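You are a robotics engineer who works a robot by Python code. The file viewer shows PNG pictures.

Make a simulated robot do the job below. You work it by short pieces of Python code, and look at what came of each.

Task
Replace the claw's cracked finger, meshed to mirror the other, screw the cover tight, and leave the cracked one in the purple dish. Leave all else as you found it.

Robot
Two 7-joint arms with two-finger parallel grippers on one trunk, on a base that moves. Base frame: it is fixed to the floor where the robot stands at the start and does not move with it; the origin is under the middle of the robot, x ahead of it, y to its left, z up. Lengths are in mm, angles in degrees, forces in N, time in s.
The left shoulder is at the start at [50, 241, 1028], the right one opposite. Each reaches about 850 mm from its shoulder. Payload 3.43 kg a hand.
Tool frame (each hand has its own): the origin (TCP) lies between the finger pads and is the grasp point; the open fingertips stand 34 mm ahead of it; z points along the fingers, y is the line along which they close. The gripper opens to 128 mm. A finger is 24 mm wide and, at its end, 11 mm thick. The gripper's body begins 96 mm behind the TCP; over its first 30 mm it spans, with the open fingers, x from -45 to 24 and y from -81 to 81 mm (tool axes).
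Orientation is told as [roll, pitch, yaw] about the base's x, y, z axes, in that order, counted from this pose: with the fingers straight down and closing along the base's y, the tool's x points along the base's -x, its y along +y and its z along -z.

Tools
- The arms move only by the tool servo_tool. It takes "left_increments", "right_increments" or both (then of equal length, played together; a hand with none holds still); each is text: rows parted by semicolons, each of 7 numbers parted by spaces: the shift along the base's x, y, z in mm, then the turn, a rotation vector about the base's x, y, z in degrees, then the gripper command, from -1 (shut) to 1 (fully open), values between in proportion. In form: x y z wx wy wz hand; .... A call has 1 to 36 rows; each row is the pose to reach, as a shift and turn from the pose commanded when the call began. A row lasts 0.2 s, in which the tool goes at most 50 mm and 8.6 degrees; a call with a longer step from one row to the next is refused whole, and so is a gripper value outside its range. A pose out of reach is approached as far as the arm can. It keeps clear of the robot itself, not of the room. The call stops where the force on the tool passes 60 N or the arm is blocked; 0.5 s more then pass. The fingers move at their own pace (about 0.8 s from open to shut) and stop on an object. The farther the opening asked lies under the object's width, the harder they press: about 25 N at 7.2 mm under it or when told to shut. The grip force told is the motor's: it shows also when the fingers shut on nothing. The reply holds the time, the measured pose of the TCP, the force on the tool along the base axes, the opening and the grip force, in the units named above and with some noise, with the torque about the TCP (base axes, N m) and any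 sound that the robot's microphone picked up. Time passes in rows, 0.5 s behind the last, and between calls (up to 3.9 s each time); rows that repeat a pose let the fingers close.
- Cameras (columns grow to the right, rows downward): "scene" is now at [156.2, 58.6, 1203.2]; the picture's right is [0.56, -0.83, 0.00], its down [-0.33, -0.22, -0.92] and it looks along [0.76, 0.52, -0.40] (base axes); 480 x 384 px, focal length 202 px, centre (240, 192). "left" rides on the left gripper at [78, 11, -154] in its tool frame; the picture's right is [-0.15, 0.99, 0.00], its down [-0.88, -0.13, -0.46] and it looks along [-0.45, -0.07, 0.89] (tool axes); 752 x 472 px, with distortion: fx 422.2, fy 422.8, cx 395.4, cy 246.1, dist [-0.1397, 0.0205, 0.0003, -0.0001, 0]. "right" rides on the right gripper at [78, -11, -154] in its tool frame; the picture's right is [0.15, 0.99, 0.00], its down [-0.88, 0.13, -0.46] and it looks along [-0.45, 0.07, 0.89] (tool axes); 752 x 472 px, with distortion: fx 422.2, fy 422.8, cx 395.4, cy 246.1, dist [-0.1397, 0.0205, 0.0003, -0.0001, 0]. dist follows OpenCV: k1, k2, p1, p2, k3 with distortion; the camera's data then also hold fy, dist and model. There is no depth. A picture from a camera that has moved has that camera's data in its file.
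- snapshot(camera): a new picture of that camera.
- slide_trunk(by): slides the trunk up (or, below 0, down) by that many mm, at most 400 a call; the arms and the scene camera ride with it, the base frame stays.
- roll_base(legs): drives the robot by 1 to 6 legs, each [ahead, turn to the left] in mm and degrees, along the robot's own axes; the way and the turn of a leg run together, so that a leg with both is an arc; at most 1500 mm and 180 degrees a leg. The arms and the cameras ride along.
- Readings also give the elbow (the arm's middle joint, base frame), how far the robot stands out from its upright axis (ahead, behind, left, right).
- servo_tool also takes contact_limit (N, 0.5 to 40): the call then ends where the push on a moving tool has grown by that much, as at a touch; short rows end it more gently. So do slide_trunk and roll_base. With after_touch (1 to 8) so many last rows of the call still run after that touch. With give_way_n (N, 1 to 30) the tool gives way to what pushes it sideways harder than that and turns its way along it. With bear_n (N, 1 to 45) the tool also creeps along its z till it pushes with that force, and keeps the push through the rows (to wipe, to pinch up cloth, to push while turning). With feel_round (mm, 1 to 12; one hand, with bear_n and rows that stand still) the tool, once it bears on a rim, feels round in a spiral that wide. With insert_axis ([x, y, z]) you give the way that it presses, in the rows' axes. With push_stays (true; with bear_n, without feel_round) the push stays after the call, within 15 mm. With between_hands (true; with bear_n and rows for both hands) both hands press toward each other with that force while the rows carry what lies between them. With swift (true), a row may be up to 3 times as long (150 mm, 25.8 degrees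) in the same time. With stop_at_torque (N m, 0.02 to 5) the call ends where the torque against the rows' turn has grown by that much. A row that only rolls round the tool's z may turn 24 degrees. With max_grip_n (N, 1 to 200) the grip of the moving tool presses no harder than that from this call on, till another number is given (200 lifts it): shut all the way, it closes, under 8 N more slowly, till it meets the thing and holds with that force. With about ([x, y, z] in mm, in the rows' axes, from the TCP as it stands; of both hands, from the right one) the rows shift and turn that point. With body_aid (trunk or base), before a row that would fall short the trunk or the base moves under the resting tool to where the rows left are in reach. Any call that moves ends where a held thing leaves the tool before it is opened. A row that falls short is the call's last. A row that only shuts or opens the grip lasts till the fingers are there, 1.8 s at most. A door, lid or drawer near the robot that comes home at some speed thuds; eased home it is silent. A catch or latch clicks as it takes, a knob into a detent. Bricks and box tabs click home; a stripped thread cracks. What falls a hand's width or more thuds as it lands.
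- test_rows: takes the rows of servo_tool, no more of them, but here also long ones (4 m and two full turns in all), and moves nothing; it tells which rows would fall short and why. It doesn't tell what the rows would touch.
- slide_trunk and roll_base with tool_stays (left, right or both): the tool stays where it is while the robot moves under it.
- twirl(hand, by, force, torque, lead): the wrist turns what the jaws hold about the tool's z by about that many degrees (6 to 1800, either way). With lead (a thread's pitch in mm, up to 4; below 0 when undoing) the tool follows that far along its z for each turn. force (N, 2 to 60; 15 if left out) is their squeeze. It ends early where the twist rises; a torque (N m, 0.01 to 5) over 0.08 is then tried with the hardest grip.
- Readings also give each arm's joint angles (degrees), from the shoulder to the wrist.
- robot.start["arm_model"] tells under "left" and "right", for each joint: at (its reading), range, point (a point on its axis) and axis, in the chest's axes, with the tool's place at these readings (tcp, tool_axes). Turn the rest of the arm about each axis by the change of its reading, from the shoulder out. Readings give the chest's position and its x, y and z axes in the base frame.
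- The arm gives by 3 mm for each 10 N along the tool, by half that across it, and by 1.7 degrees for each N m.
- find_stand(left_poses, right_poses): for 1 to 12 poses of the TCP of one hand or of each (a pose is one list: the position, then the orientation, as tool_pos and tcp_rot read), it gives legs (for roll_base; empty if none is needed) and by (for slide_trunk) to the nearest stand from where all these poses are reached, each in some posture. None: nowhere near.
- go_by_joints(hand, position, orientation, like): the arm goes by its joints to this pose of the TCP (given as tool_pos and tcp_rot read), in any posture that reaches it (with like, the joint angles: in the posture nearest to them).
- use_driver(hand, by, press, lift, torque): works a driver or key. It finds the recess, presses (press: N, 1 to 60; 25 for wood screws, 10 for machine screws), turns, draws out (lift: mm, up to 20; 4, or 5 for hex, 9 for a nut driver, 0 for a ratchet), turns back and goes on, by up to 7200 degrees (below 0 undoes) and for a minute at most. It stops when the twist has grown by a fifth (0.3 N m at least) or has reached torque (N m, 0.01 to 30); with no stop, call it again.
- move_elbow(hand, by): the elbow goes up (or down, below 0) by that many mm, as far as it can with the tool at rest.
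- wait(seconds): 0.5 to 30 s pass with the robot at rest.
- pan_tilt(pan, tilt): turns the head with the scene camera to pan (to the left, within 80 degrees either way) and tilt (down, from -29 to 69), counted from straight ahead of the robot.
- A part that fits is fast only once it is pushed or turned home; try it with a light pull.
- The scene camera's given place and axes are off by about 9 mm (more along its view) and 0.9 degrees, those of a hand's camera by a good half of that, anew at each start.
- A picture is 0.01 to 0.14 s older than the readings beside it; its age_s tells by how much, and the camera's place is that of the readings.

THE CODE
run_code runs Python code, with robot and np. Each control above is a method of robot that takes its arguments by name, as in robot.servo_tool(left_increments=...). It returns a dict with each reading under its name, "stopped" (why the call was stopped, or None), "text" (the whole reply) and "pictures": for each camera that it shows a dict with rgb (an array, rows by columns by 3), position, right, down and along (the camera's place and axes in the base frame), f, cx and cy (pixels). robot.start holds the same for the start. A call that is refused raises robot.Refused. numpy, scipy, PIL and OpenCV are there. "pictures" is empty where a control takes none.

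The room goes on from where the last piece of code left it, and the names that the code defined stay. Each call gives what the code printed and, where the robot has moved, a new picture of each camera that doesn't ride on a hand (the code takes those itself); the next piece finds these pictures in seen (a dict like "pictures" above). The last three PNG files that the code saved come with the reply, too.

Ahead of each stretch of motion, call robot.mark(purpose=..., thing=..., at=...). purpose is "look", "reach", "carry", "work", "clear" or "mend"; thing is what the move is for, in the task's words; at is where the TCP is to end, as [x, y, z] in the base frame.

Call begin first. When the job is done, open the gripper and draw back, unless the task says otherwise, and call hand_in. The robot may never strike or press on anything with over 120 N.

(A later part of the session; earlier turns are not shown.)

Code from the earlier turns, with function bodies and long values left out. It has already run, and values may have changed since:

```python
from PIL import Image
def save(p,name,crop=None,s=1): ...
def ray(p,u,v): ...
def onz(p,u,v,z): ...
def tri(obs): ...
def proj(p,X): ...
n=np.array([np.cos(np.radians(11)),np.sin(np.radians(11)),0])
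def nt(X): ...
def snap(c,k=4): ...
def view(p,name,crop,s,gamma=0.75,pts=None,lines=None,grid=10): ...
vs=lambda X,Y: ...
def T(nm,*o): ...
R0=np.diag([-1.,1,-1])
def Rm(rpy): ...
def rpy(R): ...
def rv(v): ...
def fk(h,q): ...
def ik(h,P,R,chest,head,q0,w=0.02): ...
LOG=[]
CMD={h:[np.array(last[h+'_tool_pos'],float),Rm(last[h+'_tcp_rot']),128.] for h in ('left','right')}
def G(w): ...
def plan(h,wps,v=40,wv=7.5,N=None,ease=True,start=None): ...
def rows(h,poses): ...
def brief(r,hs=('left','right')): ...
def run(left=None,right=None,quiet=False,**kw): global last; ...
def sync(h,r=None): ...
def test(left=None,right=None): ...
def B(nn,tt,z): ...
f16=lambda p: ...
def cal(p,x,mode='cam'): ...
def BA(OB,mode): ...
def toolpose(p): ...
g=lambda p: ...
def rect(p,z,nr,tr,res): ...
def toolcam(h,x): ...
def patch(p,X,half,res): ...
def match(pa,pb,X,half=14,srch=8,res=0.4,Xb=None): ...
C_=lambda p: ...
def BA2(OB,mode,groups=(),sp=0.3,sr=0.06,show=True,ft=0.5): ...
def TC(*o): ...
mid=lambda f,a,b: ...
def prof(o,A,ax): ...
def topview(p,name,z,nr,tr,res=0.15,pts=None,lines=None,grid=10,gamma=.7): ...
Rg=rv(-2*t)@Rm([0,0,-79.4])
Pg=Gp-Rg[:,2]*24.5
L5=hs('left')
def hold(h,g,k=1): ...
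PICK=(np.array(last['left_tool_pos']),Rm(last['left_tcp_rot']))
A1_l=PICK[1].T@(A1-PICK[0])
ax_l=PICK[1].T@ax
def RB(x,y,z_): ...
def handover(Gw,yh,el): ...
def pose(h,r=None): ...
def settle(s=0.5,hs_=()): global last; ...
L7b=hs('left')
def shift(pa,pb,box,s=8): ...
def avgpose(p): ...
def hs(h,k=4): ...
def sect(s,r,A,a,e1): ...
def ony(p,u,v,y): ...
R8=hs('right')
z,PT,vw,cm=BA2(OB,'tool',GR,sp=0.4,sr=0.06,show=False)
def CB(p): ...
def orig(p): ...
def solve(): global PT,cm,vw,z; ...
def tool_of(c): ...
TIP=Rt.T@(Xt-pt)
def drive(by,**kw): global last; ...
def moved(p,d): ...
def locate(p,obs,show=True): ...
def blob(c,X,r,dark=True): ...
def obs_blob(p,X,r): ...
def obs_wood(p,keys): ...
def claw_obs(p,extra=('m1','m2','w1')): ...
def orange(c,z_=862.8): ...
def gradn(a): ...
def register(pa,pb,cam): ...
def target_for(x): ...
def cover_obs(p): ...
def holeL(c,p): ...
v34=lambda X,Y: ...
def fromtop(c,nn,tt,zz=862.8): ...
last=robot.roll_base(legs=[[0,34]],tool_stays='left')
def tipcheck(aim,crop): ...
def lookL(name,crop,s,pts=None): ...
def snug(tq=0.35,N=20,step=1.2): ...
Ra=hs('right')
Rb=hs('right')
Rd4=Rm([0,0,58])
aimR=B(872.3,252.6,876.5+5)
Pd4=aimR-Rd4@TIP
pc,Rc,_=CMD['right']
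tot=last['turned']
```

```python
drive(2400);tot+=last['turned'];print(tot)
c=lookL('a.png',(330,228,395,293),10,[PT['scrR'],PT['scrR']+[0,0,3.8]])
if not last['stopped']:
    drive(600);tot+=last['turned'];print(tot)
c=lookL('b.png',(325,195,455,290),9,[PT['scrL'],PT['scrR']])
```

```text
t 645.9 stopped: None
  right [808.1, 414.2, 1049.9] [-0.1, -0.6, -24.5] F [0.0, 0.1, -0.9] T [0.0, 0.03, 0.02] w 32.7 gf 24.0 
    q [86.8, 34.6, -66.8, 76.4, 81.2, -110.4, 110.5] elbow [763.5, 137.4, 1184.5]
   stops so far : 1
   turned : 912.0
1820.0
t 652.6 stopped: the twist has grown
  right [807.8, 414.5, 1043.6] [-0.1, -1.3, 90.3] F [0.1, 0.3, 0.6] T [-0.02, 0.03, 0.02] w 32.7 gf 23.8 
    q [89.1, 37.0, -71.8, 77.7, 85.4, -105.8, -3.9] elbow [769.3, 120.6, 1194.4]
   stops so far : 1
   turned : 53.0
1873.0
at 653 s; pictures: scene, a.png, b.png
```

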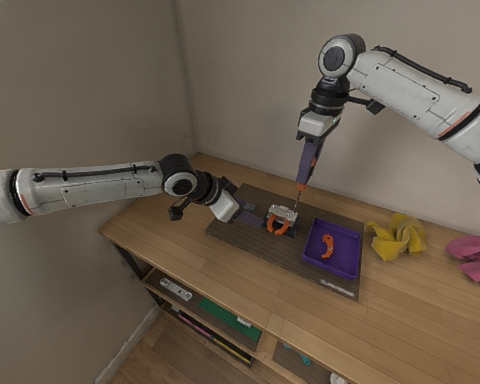

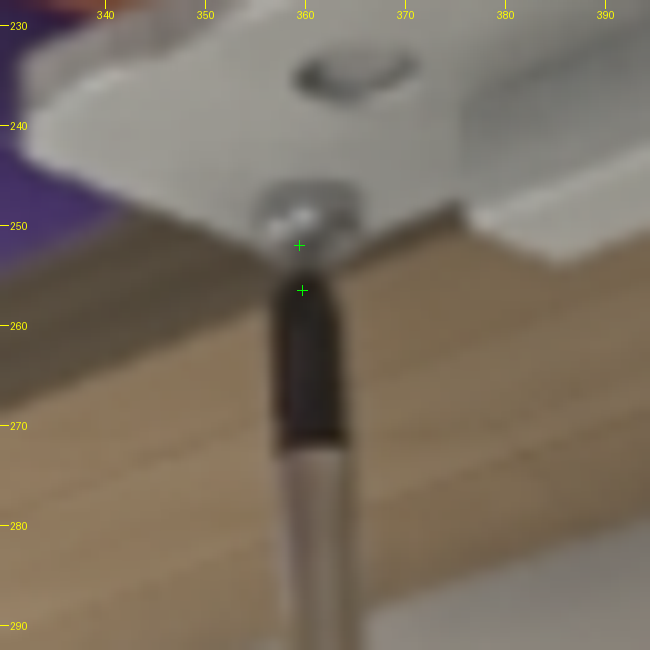

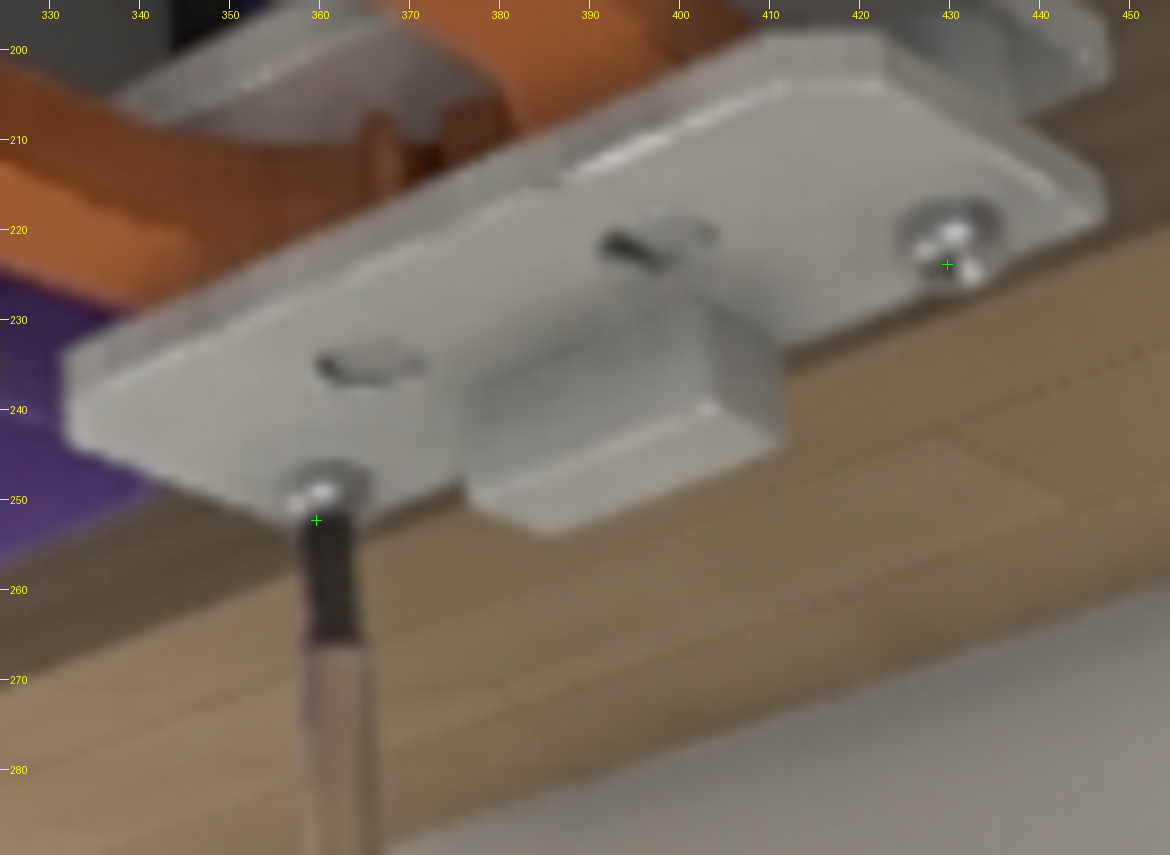

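```python
snug()
ch=np.array(last['chest position']);hd=46.4
def RB(x,y,z_): return np.array([258.2,184,0])+rv([0,0,hd])@np.array([x,y,z_])
Gw=RB(480,50,1090);Pl,Rl,Pr,Rr,a=handover(Gw,hd+61.4,45);Pr=Pr-1.0*a
pc,Rc,_=CMD['right']
up=[(pc+[0,0,dz],rv([0,0,1])@Rc,0) for dz in(2,7,16)]
pL=plan('left',[(Pl-Rl[:,2]*70,Rl,52)],v=40,wv=7.8)
pR=up+plan('right',[(pc+[0,0,50],None,0),(pc+B(-25,15,85),None,0),(Pr+B(90,-70,8),rv([0,0,hd+58])@rv([0,-28,0])@R0,0),(Pr,Rr,0)],start=up[-1],N=len(pL)+2)
print(len(pL),len(pR));test(pL,pR)
def pts_hand(p,R,w): 
    L_=[[x,y*(w/2+8),z_] for x in(-12,12) for y in(-1,1) for z_ in range(-96,35,13)]+[[x,y,z_] for x in(-45,24) for y in(-81,-40,0,40,81) for z_ in(-96,-150)]+[[90,0,-154],[0,0,-236]]
    return p+np.array(L_)@R.T
from scipy.spatial.distance import cdist
out=[]
for i in range(len(pR)):
    l=pL[min(i,len(pL)-1)];r_=pR[i];D=r_[0]+np.outer(np.arange(-30,175,8),r_[1][:,2])
    out.append((round(cdist(pts_hand(*l),D).min()),round(cdist(pts_hand(*l),pts_hand(r_[0],r_[1],33)).min())))
print(out,nt(pL[-1][0]-236*Rl[:,2]))
```

```text
t 655.5 stopped: stopped in row 10 (right hand): the torque grew by the amount asked; the commanded pose is now the measured one
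  right [807.1, 413.7, 1044.5] [-0.2, -1.4, 84.6] F [-0.6, -1.0, -0.2] T [-0.03, 0.07, 0.1] w 32.7 gf 24.0 
    q [88.8, 36.9, -71.3, 78.0, 84.9, -106.1, 2.0] elbow [772.4, 124.6, 1190.0]
   right joints allow a turn about the tool's z of : [170.0, -170.0]
   stops so far : 1
   stopped in row 10 (right hand) : the torque grew by the amount asked; the commanded pose is now the measured one
turned 5.700000000000003
21 26
every row is in reach
[(128, 137), (133, 135), (139, 127), (145, 117), (153, 113), (160, 114), (161, 114), (156, 109), (152, 112), (147, 118), (144, 111), (141, 112), (137, 120), (132, 121), (129, 116), (126, 113), (124, 110), (122, 109), (121, 109), (117, 106), (108, 98), (94, 87), (82, 77), (73, 62), (69, 52), (68, 49)] [ 624.45  669.16 1335.86]
at 655 s; pictures: scene
```

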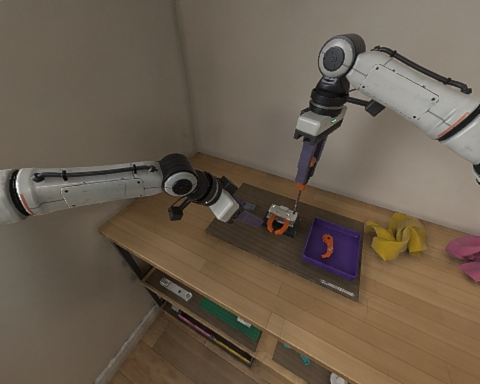

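```python
robot.mark(purpose="carry",thing="screwdriver, to the left hand",at=Pr.round(0).tolist())
run(pL,pR)
L40=hs('left');R14=hs('right')
pr_,Rr_=R14['tp'],Rm(R14['tr']);pl_,Rl_=L40['tp'],Rm(L40['tr'])
Gnow=pr_+Rr_@np.array([0.3,0,57.3]);want=A1_l+70*ax_l
print(Rl_.T@(Gnow-pl_),want)
lns=[sect(s,r_,pr_-12.7*Rr_[:,2],Rr_[:,2],Rr_[:,1].copy()) for s,r_ in((0,16.5),(61,12.7),(76,13.5),(172,2.6))]
view(C_(L40),'a.png',(240,0,530,370),3,lines=lns,grid=20)
```

```text
t 661.0 stopped: None
  left [533.0, 625.1, 1159.2] [0.2, 41.9, 107.8] F [0.1, 0.8, -0.7] T [0.0, -0.02, 0.03] w 52.3 gf 0.1 
    q [106.2, 28.1, -92.4, 56.9, 141.7, -98.7, 98.8] elbow [210.9, 671.8, 1268.7]
  right [565.2, 527.9, 1128.0] [0.1, -45.1, 107.7] F [0.7, 0.5, -0.9] T [-0.02, -0.01, 0.01] w 32.7 gf 23.9 
    q [94.2, 37.0, -74.6, 114.6, 86.3, -61.9, 20.0] elbow [765.9, 124.0, 1215.4]
   left joints allow a turn about the tool's z of : [280.0, -80.0]
   right joints allow a turn about the tool's z of : [150.0, -190.0]
   stops so far : 1
[-0.22 -1.24 94.49] [-0.24 -0.3  24.32]
at 661 s; pictures: scene, a.png
```

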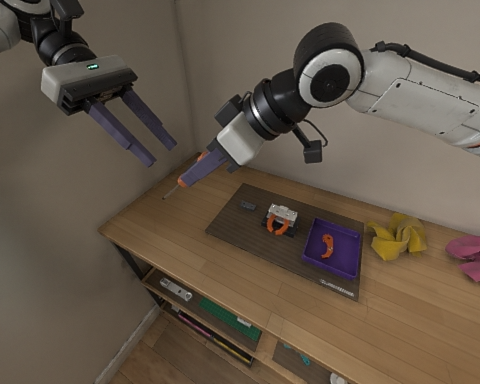

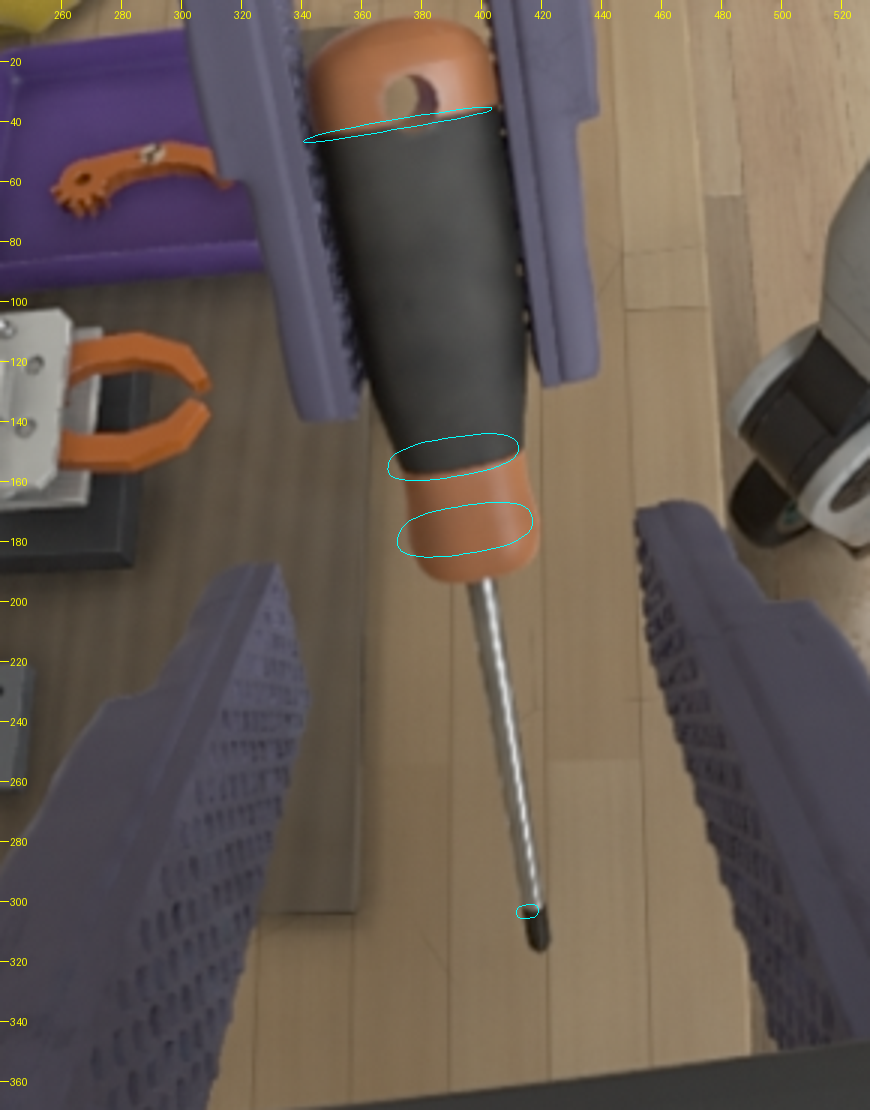

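```python
robot.mark(purpose="reach",thing="screwdriver collar",at=Pl.round(0).tolist())
run(plan('left',[(Pl,None,42)],v=20),quiet=True)
run(hold('left',0),max_grip_n=200);print(last['right_ft_force'])
L41=hs('left');print(shift(L7b,L41,(345,10,395,50),s=9),shift(L7b,L41,(372,185,420,255)))
view(L41,'a.png',(240,0,530,370),3,grid=20)
```

```text
t 663.8 stopped: None
  left [549.7, 580.6, 1107.8] [0.3, 41.9, 107.7] F [-2.6, -0.5, 0.2] T [-0.06, 0.01, -0.11] w 26.4 gf 25.0 
    q [101.5, 29.6, -92.4, 69.2, 139.2, -87.8, 102.8] elbow [206.3, 680.0, 1248.1]
   left_mean force : [-1.07, -0.35, 0.17]
   right_mean force : [0.56, 0.27, -0.78]
   left joints allow a turn about the tool's z of : [290.0, -80.0]
   stops so far : 1
[1.9, 0.6, -0.8]
[-2.15  1.53  0.87] [-1.46  0.99  0.73]
at 664 s; pictures: scene, a.png
```

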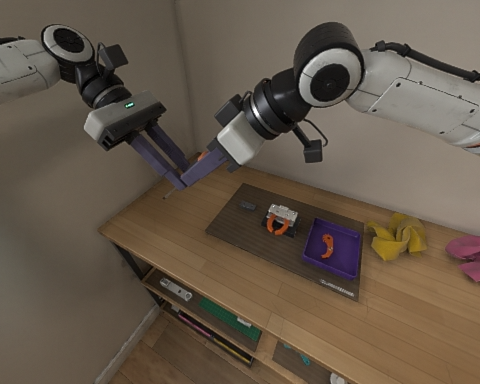

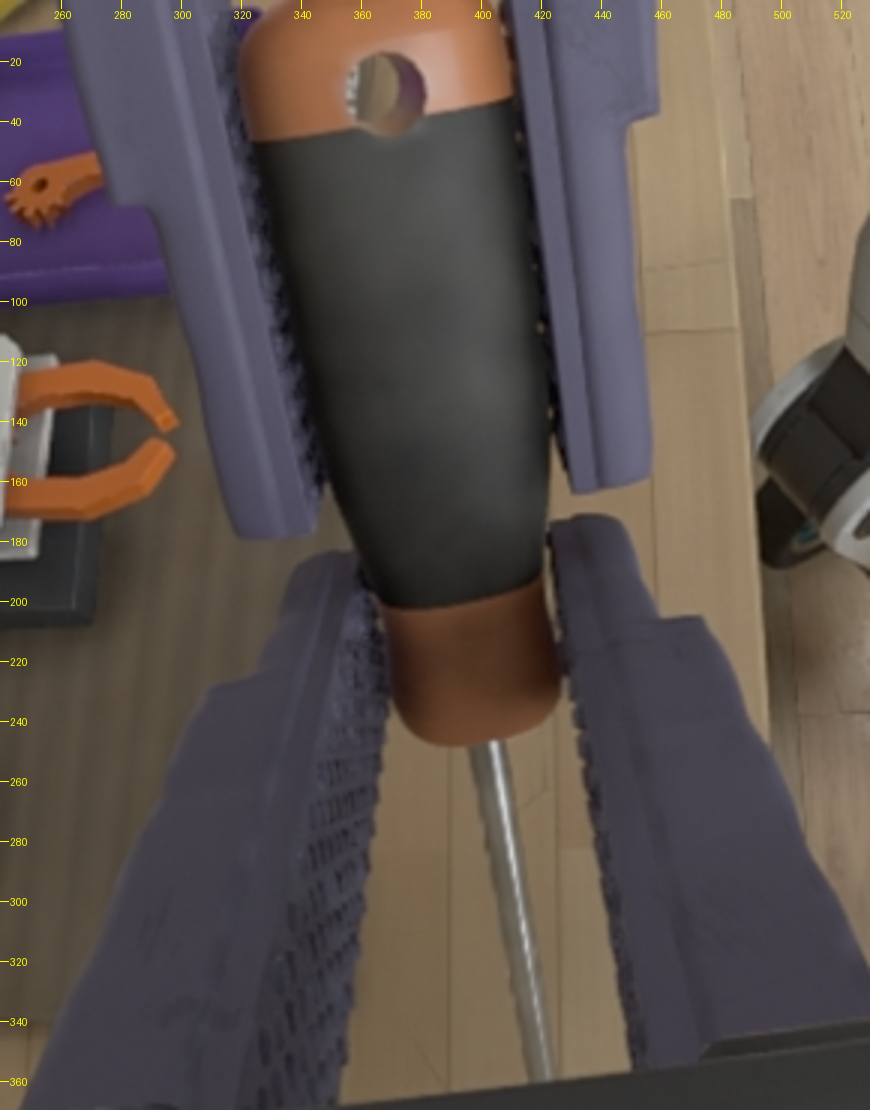

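```python
pc,Rc,_=CMD['right']
robot.mark(purpose="clear",thing="screwdriver",at=(pc-115*Rc[:,2]).round(0).tolist())
run(right=[(pc,Rc,42),(pc,Rc,52),(pc,Rc,56)]+plan('right',[(pc-115*Rc[:,2],None,90)],v=30,start=(pc,Rc,56)),quiet=True)
L42=hs('left');print(shift(L41,L42,(345,10,395,50),s=9),last['left_grip_width'])
robot.mark(purpose="carry",thing="screwdriver, back to its place",at=PICK[0].round(0).tolist())
last=robot.roll_base(legs=[[0,-50]]);LOG.append(last);brief(last);print(last['robot x, y, heading'])
sync('left');sync('right')
pL=plan('left',[(B(935,240,975),rv([0,0,8])@Rg,0),(Pg+B(-3,0,52),Rg,0),(Pg+B(0,0,9),None,0)],v=35,wv=7.5);test(pL)
out=[]
for l in pL:
    D=np.array([l[0]+l[1]@(A1_l+s*ax_l) for s in range(-17,187,8)])
    out.append((round(cdist(pts_hand(*CMD['right']),D).min()),round(cdist(pts_hand(*CMD['right']),pts_hand(l[0],l[1],27)).min()),round(D[:,2].min()),round((D@n).max())))
print(out)
```

```text
[ 0.22 -0.02  0.98] 26.4
t 670.1 stopped: None
  left [749.5, 219.6, 1109.2] [0.4, 42.0, 58.2] F [0.3, 0.3, -0.1] T [0.03, 0.0, -0.01] w 26.4 gf 24.7 
    q [101.5, 29.6, -92.3, 69.3, 139.1, -87.7, 103.0] elbow [603.2, 542.5, 1246.0]
  right [678.1, 104.4, 1209.8] [-0.4, -44.9, 58.6] F [-0.6, -0.6, -0.7] T [0.02, 0.0, -0.01] w 90.4 gf 0.0 
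    q [100.8, 47.9, -64.1, 117.7, 102.4, -72.1, 14.6] elbow [500.1, -289.9, 1239.1]
   stops so far : 1
[257.9, 182.7, -3.0]
every row is in reach
[(70, 129, 1011, 826), (69, 138, 1012, 836), (77, 151, 1013, 850), (91, 159, 1014, 864), (111, 162, 1014, 877), (132, 165, 1014, 889), (156, 170, 1013, 900), (180, 175, 1012, 910), (204, 181, 1010, 920), (229, 189, 1008, 928), (254, 196, 1005, 934), (280, 202, 1001, 940), (304, 210, 996, 945), (326, 218, 991, 948), (339, 219, 984, 950), (344, 224, 977, 952), (349, 231, 968, 952), (355, 240, 959, 952), (361, 247, 948, 951), (377, 263, 929, 956), (406, 289, 896, 966), (433, 311, 861, 970), (453, 326, 835, 972), (462, 333, 823, 973)]
at 670 s; pictures: scene
```

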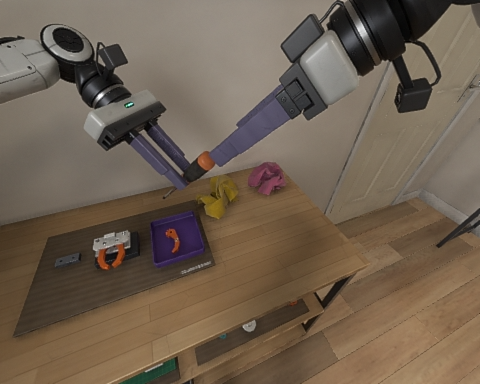

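```python
run(pL,quiet=True)
pc=CMD['left'][0].copy();print(nt(np.array(last['left_tool_pos'])),last['left_tcp_rot'])
run([(pc-[0,0,dz],Rg,0) for dz in (3,5.5,7,8,8.8,9.6,10.4,11.2,12)],contact_limit=3);CMD['left'][1]=Rg
L43=hs('left');save(L43,'l.png',s=1.6)
```

```text
[970.52 242.06 853.4 ] [1.7, 0.0, -79.3]
t 677.5 stopped: stopped in row 7 (left hand): the force on the tool changed by as much as was asked; the commanded pose now lies on the row's line, as far along as the tool got
  left [906.4, 423.3, 847.2] [1.7, -0.1, -79.2] F [-0.8, -0.3, 0.6] T [-0.02, -0.01, 0.01] w 26.4 gf 25.2 
    q [81.8, 21.8, -97.6, 38.4, 92.7, -75.8, -59.2] elbow [619.2, 500.4, 1145.7]
   left joints allow a turn about the tool's z of : [110.0, -230.0]
   stops so far : 1
   stopped in row 7 (left hand) : the force on the tool changed by as much as was asked; the commanded pose now lies on the row's line, as far along as the tool got
at 677 s; pictures: scene, l.png
```

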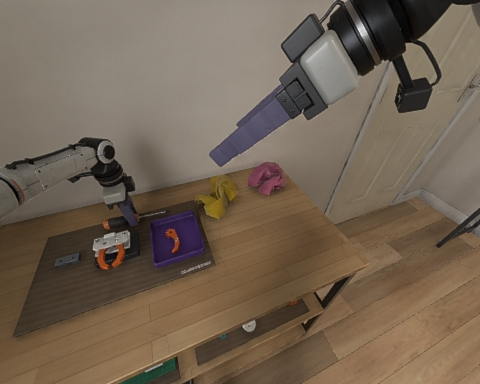

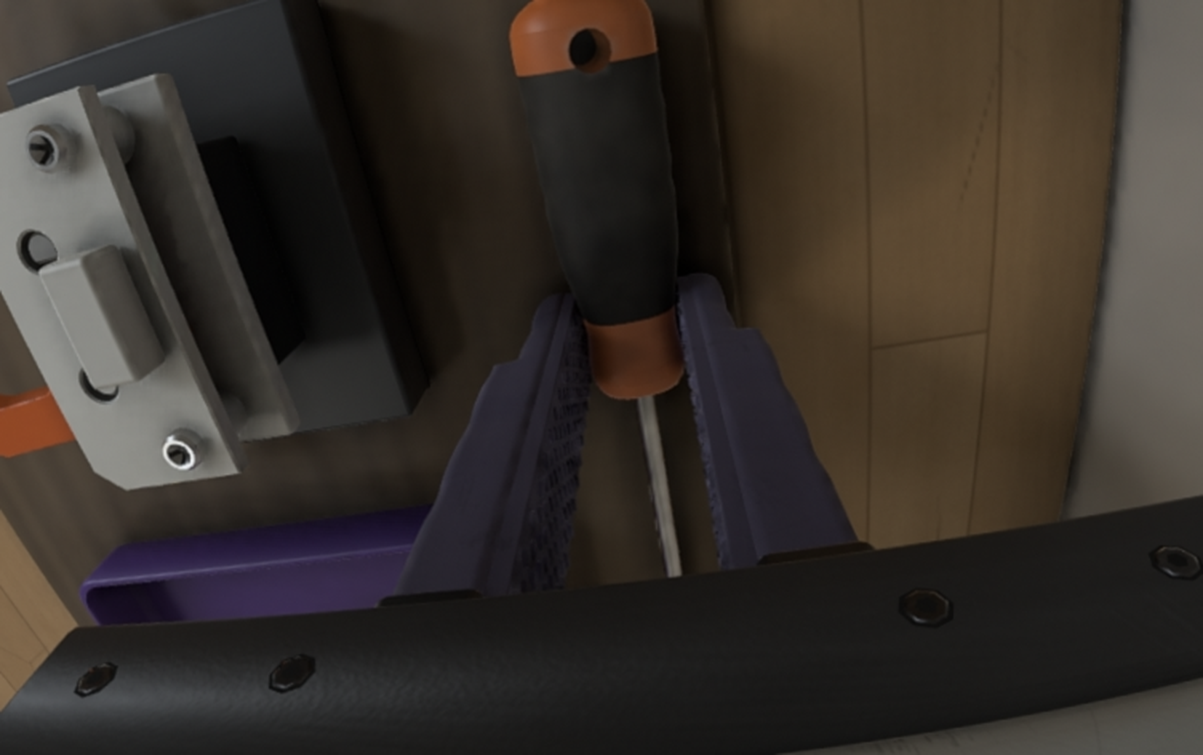

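```python
pc=CMD['left'][0].copy()
robot.mark(purpose="clear",thing="screwdriver",at=B(760,400,1060).round(0).tolist())
run([(pc-[0,0,.5],Rg,22),(pc-[0,0,.8],Rg,28),(pc-[0,0,.8],Rg,34),(pc-[0,0,.8],Rg,40),(pc-[0,0,.8],Rg,46)])
L44=hs('left',6);save(L44,'l.png',s=1.6)
view(L5,'a.png',(0,50,170,320),3.5);view(L44,'b.png',(0,50,170,320),3.5)
A,Bm=Image.open('a.png'),Image.open('b.png');M=Image.new('RGB',(A.width*2,A.height));M.paste(A,(0,0));M.paste(Bm,(A.width,0));M.save('c.png');save(L44,'l.png',s=1.6)
import os;os.remove('a.png');os.remove('b.png')
```

```text
t 679.5 stopped: None
  left [907.4, 423.9, 843.5] [1.8, -0.3, -79.2] F [0.7, 1.4, 0.2] T [-0.03, -0.03, -0.01] w 45.6 gf 0.0 
    q [81.5, 21.7, -97.4, 38.0, 92.7, -75.7, -59.5] elbow [614.8, 502.5, 1144.8]
   left_mean force : [0.08, 0.4, 0.07]
   right_mean force : [0.19, 0.14, -0.13]
   left joints allow a turn about the tool's z of : [110.0, -230.0]
   stops so far : 1
at 679 s; pictures: scene, c.png, l.png
```

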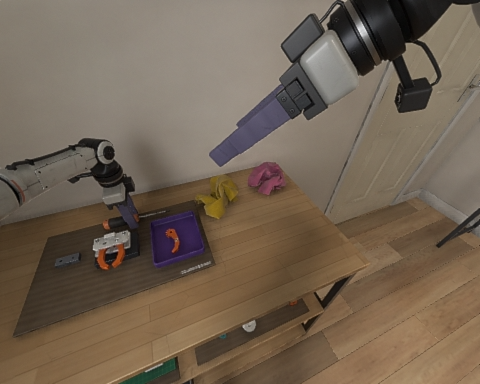

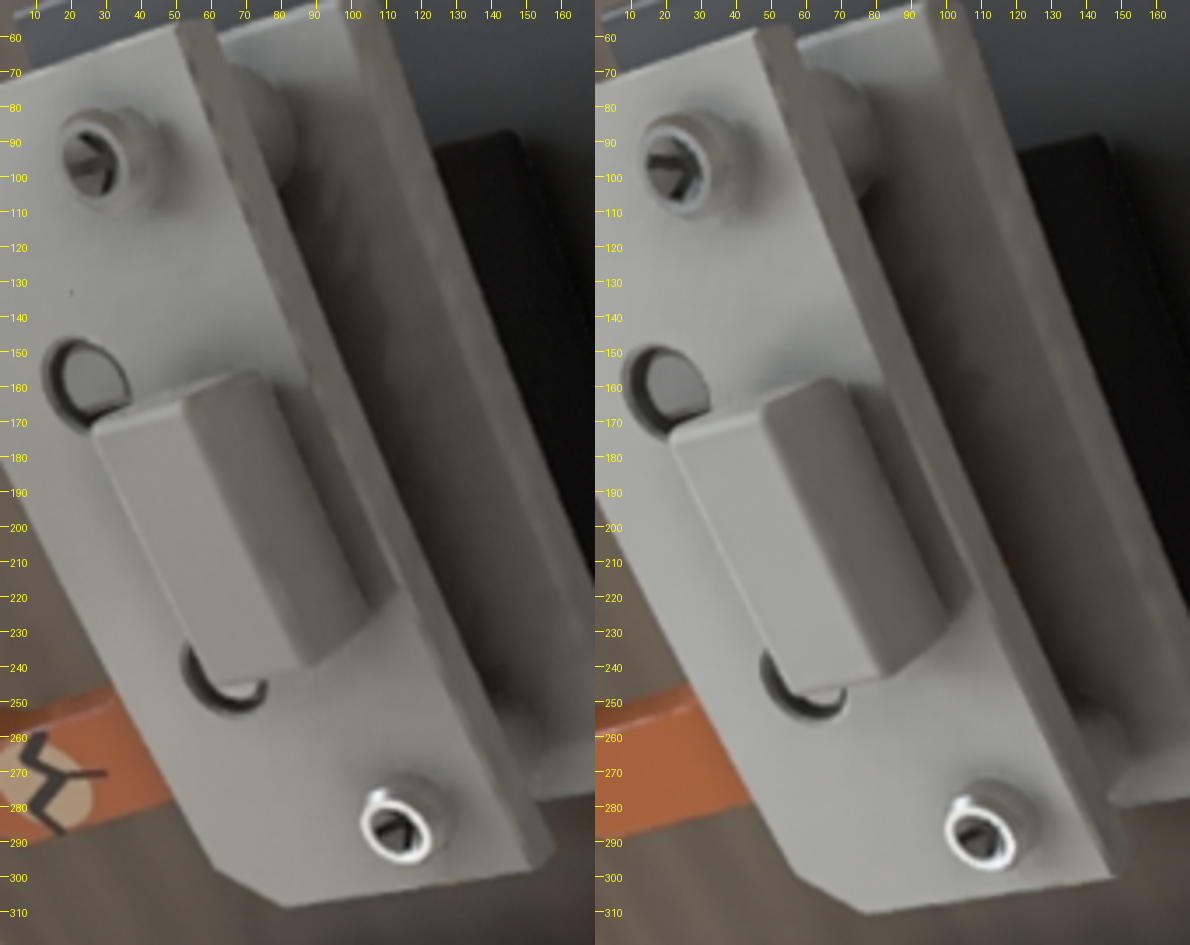

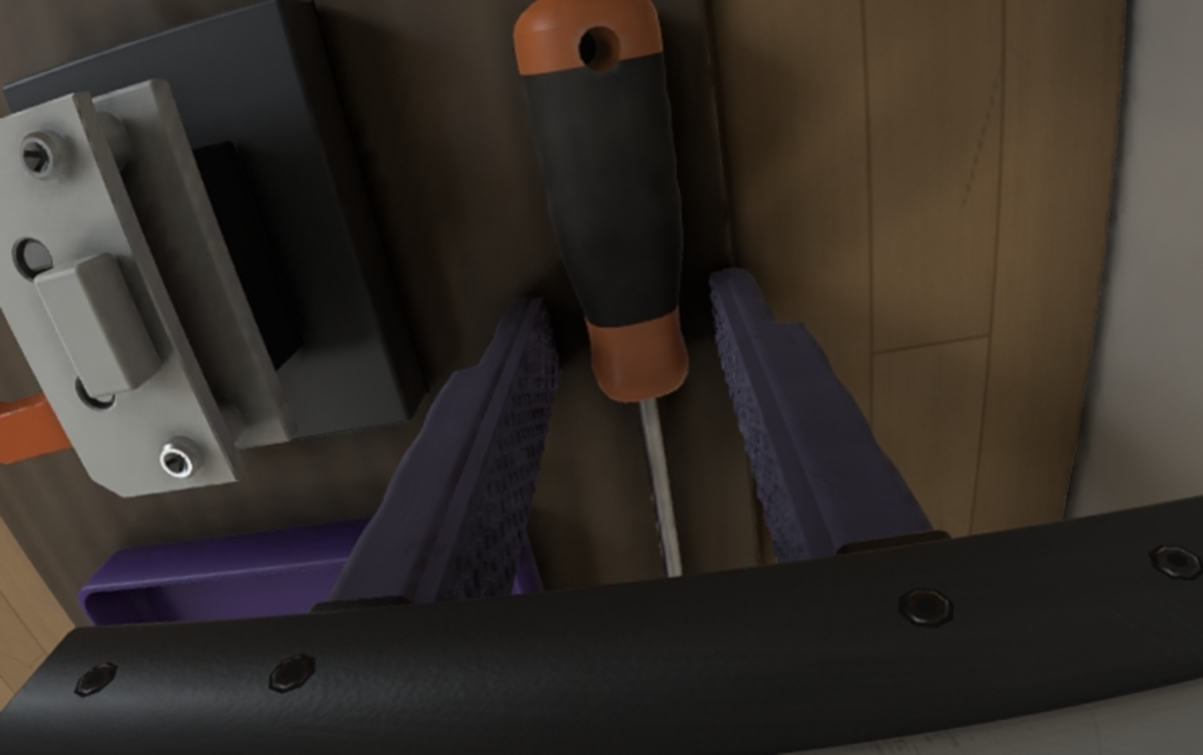

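```python
pc=CMD['left'][0].copy()
pL=plan('left',[(pc+B(-2,0,45),None,48),(pc+B(-25,8,115),None,60),(B(760,400,1060),Rm([0,0,-40]),128)],v=35)
pR=[(CMD['right'][0],CMD['right'][1],128)]*len(pL)
run(pL,pR)
L45=hs('left',8);save(L45,'l.png',s=1.6)
c45=locate(L45,[obs_blob(L45,PT['b1'],2.7),obs_blob(L45,PT['b2'],2.7)]+obs_wood(L45,['w1','w2','w3','m1','m2','w4']))
topview(c45,'a.png',862.5,(770,900),(226,346),0.15,lines=[[(770,285.7),(900,285.7)]])
print([k for r_ in LOG for k in r_ if 'sound' in k.lower() or 'heard' in k.lower()])
```

```text
t 682.5 stopped: None
  left [668.2, 538.4, 1057.2] [-0.2, -0.3, -39.8] F [0.1, 0.2, -1.1] T [0.02, -0.03, 0.0] w 127.5 gf 0.0 
    q [109.3, 75.0, -92.9, 110.6, 100.6, -102.6, 0.0] elbow [432.4, 708.8, 1220.2]
  right [677.9, 104.5, 1209.9] [-0.5, -45.0, 58.7] F [-0.1, -0.4, 0.0] T [0.02, 0.01, 0.02] w 128.1 gf 0.0 
    q [100.7, 47.9, -64.1, 117.7, 102.4, -72.1, 14.5] elbow [497.1, -289.2, 1242.8]
   left joints allow a turn about the tool's z of : [170.0, -170.0]
   right joints allow a turn about the tool's z of : [160.0, -180.0]
   stops so far : 1
locate: d [ 1.43 -0.8   0.1  -0.05 -0.06  0.06] rms px 0.10 tool nt [ 759.18  399.9  1056.7 ] [ -0.21  -0.36 -39.76] minus cmd [-0.82 -0.1  -3.3 ]
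[]
at 682 s; pictures: scene, l.png, a.png
```

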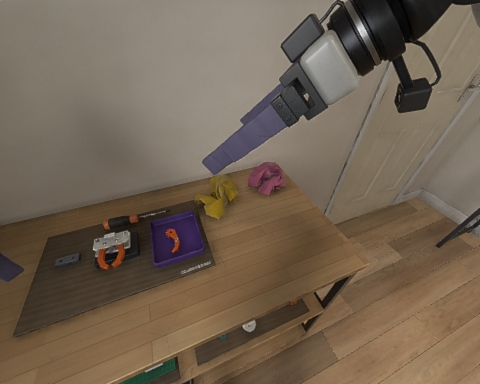

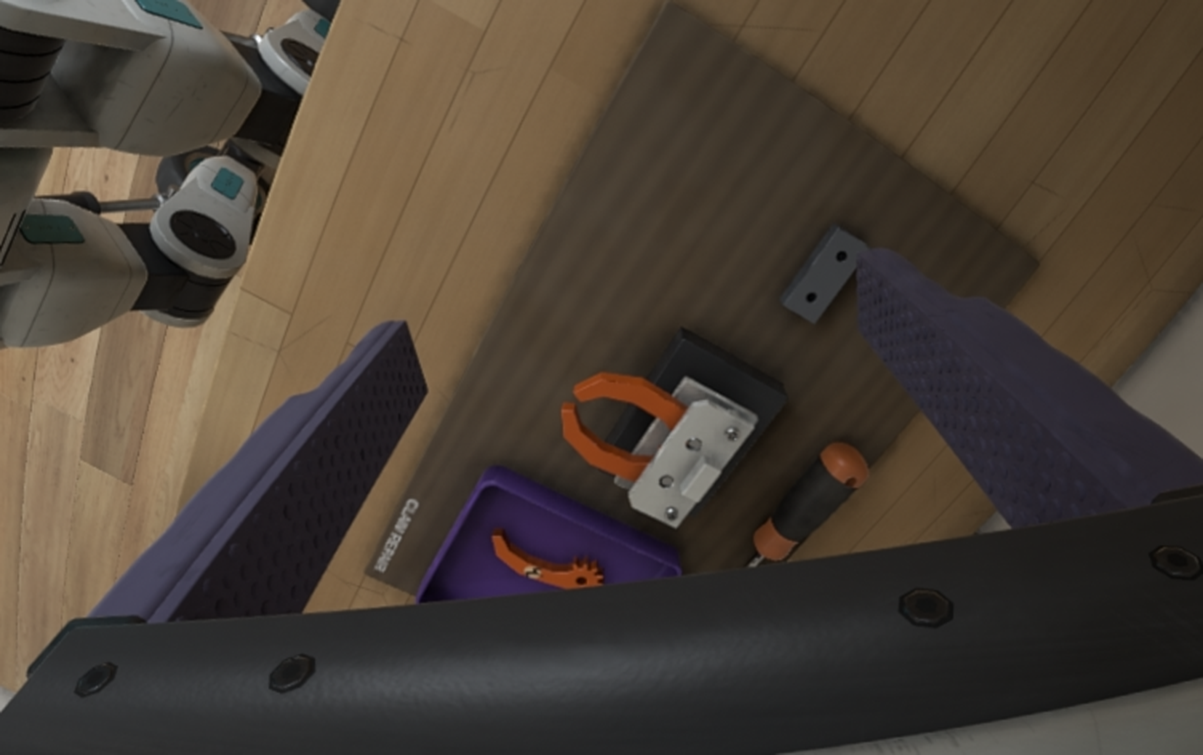

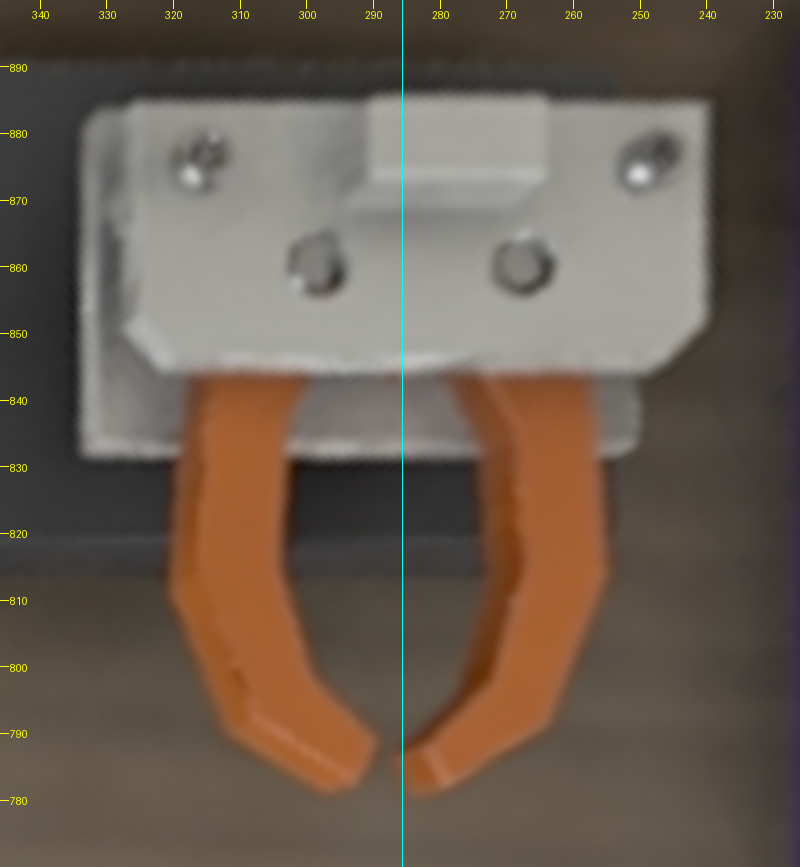

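Request:
hand_in()

```text
Handed in.
```

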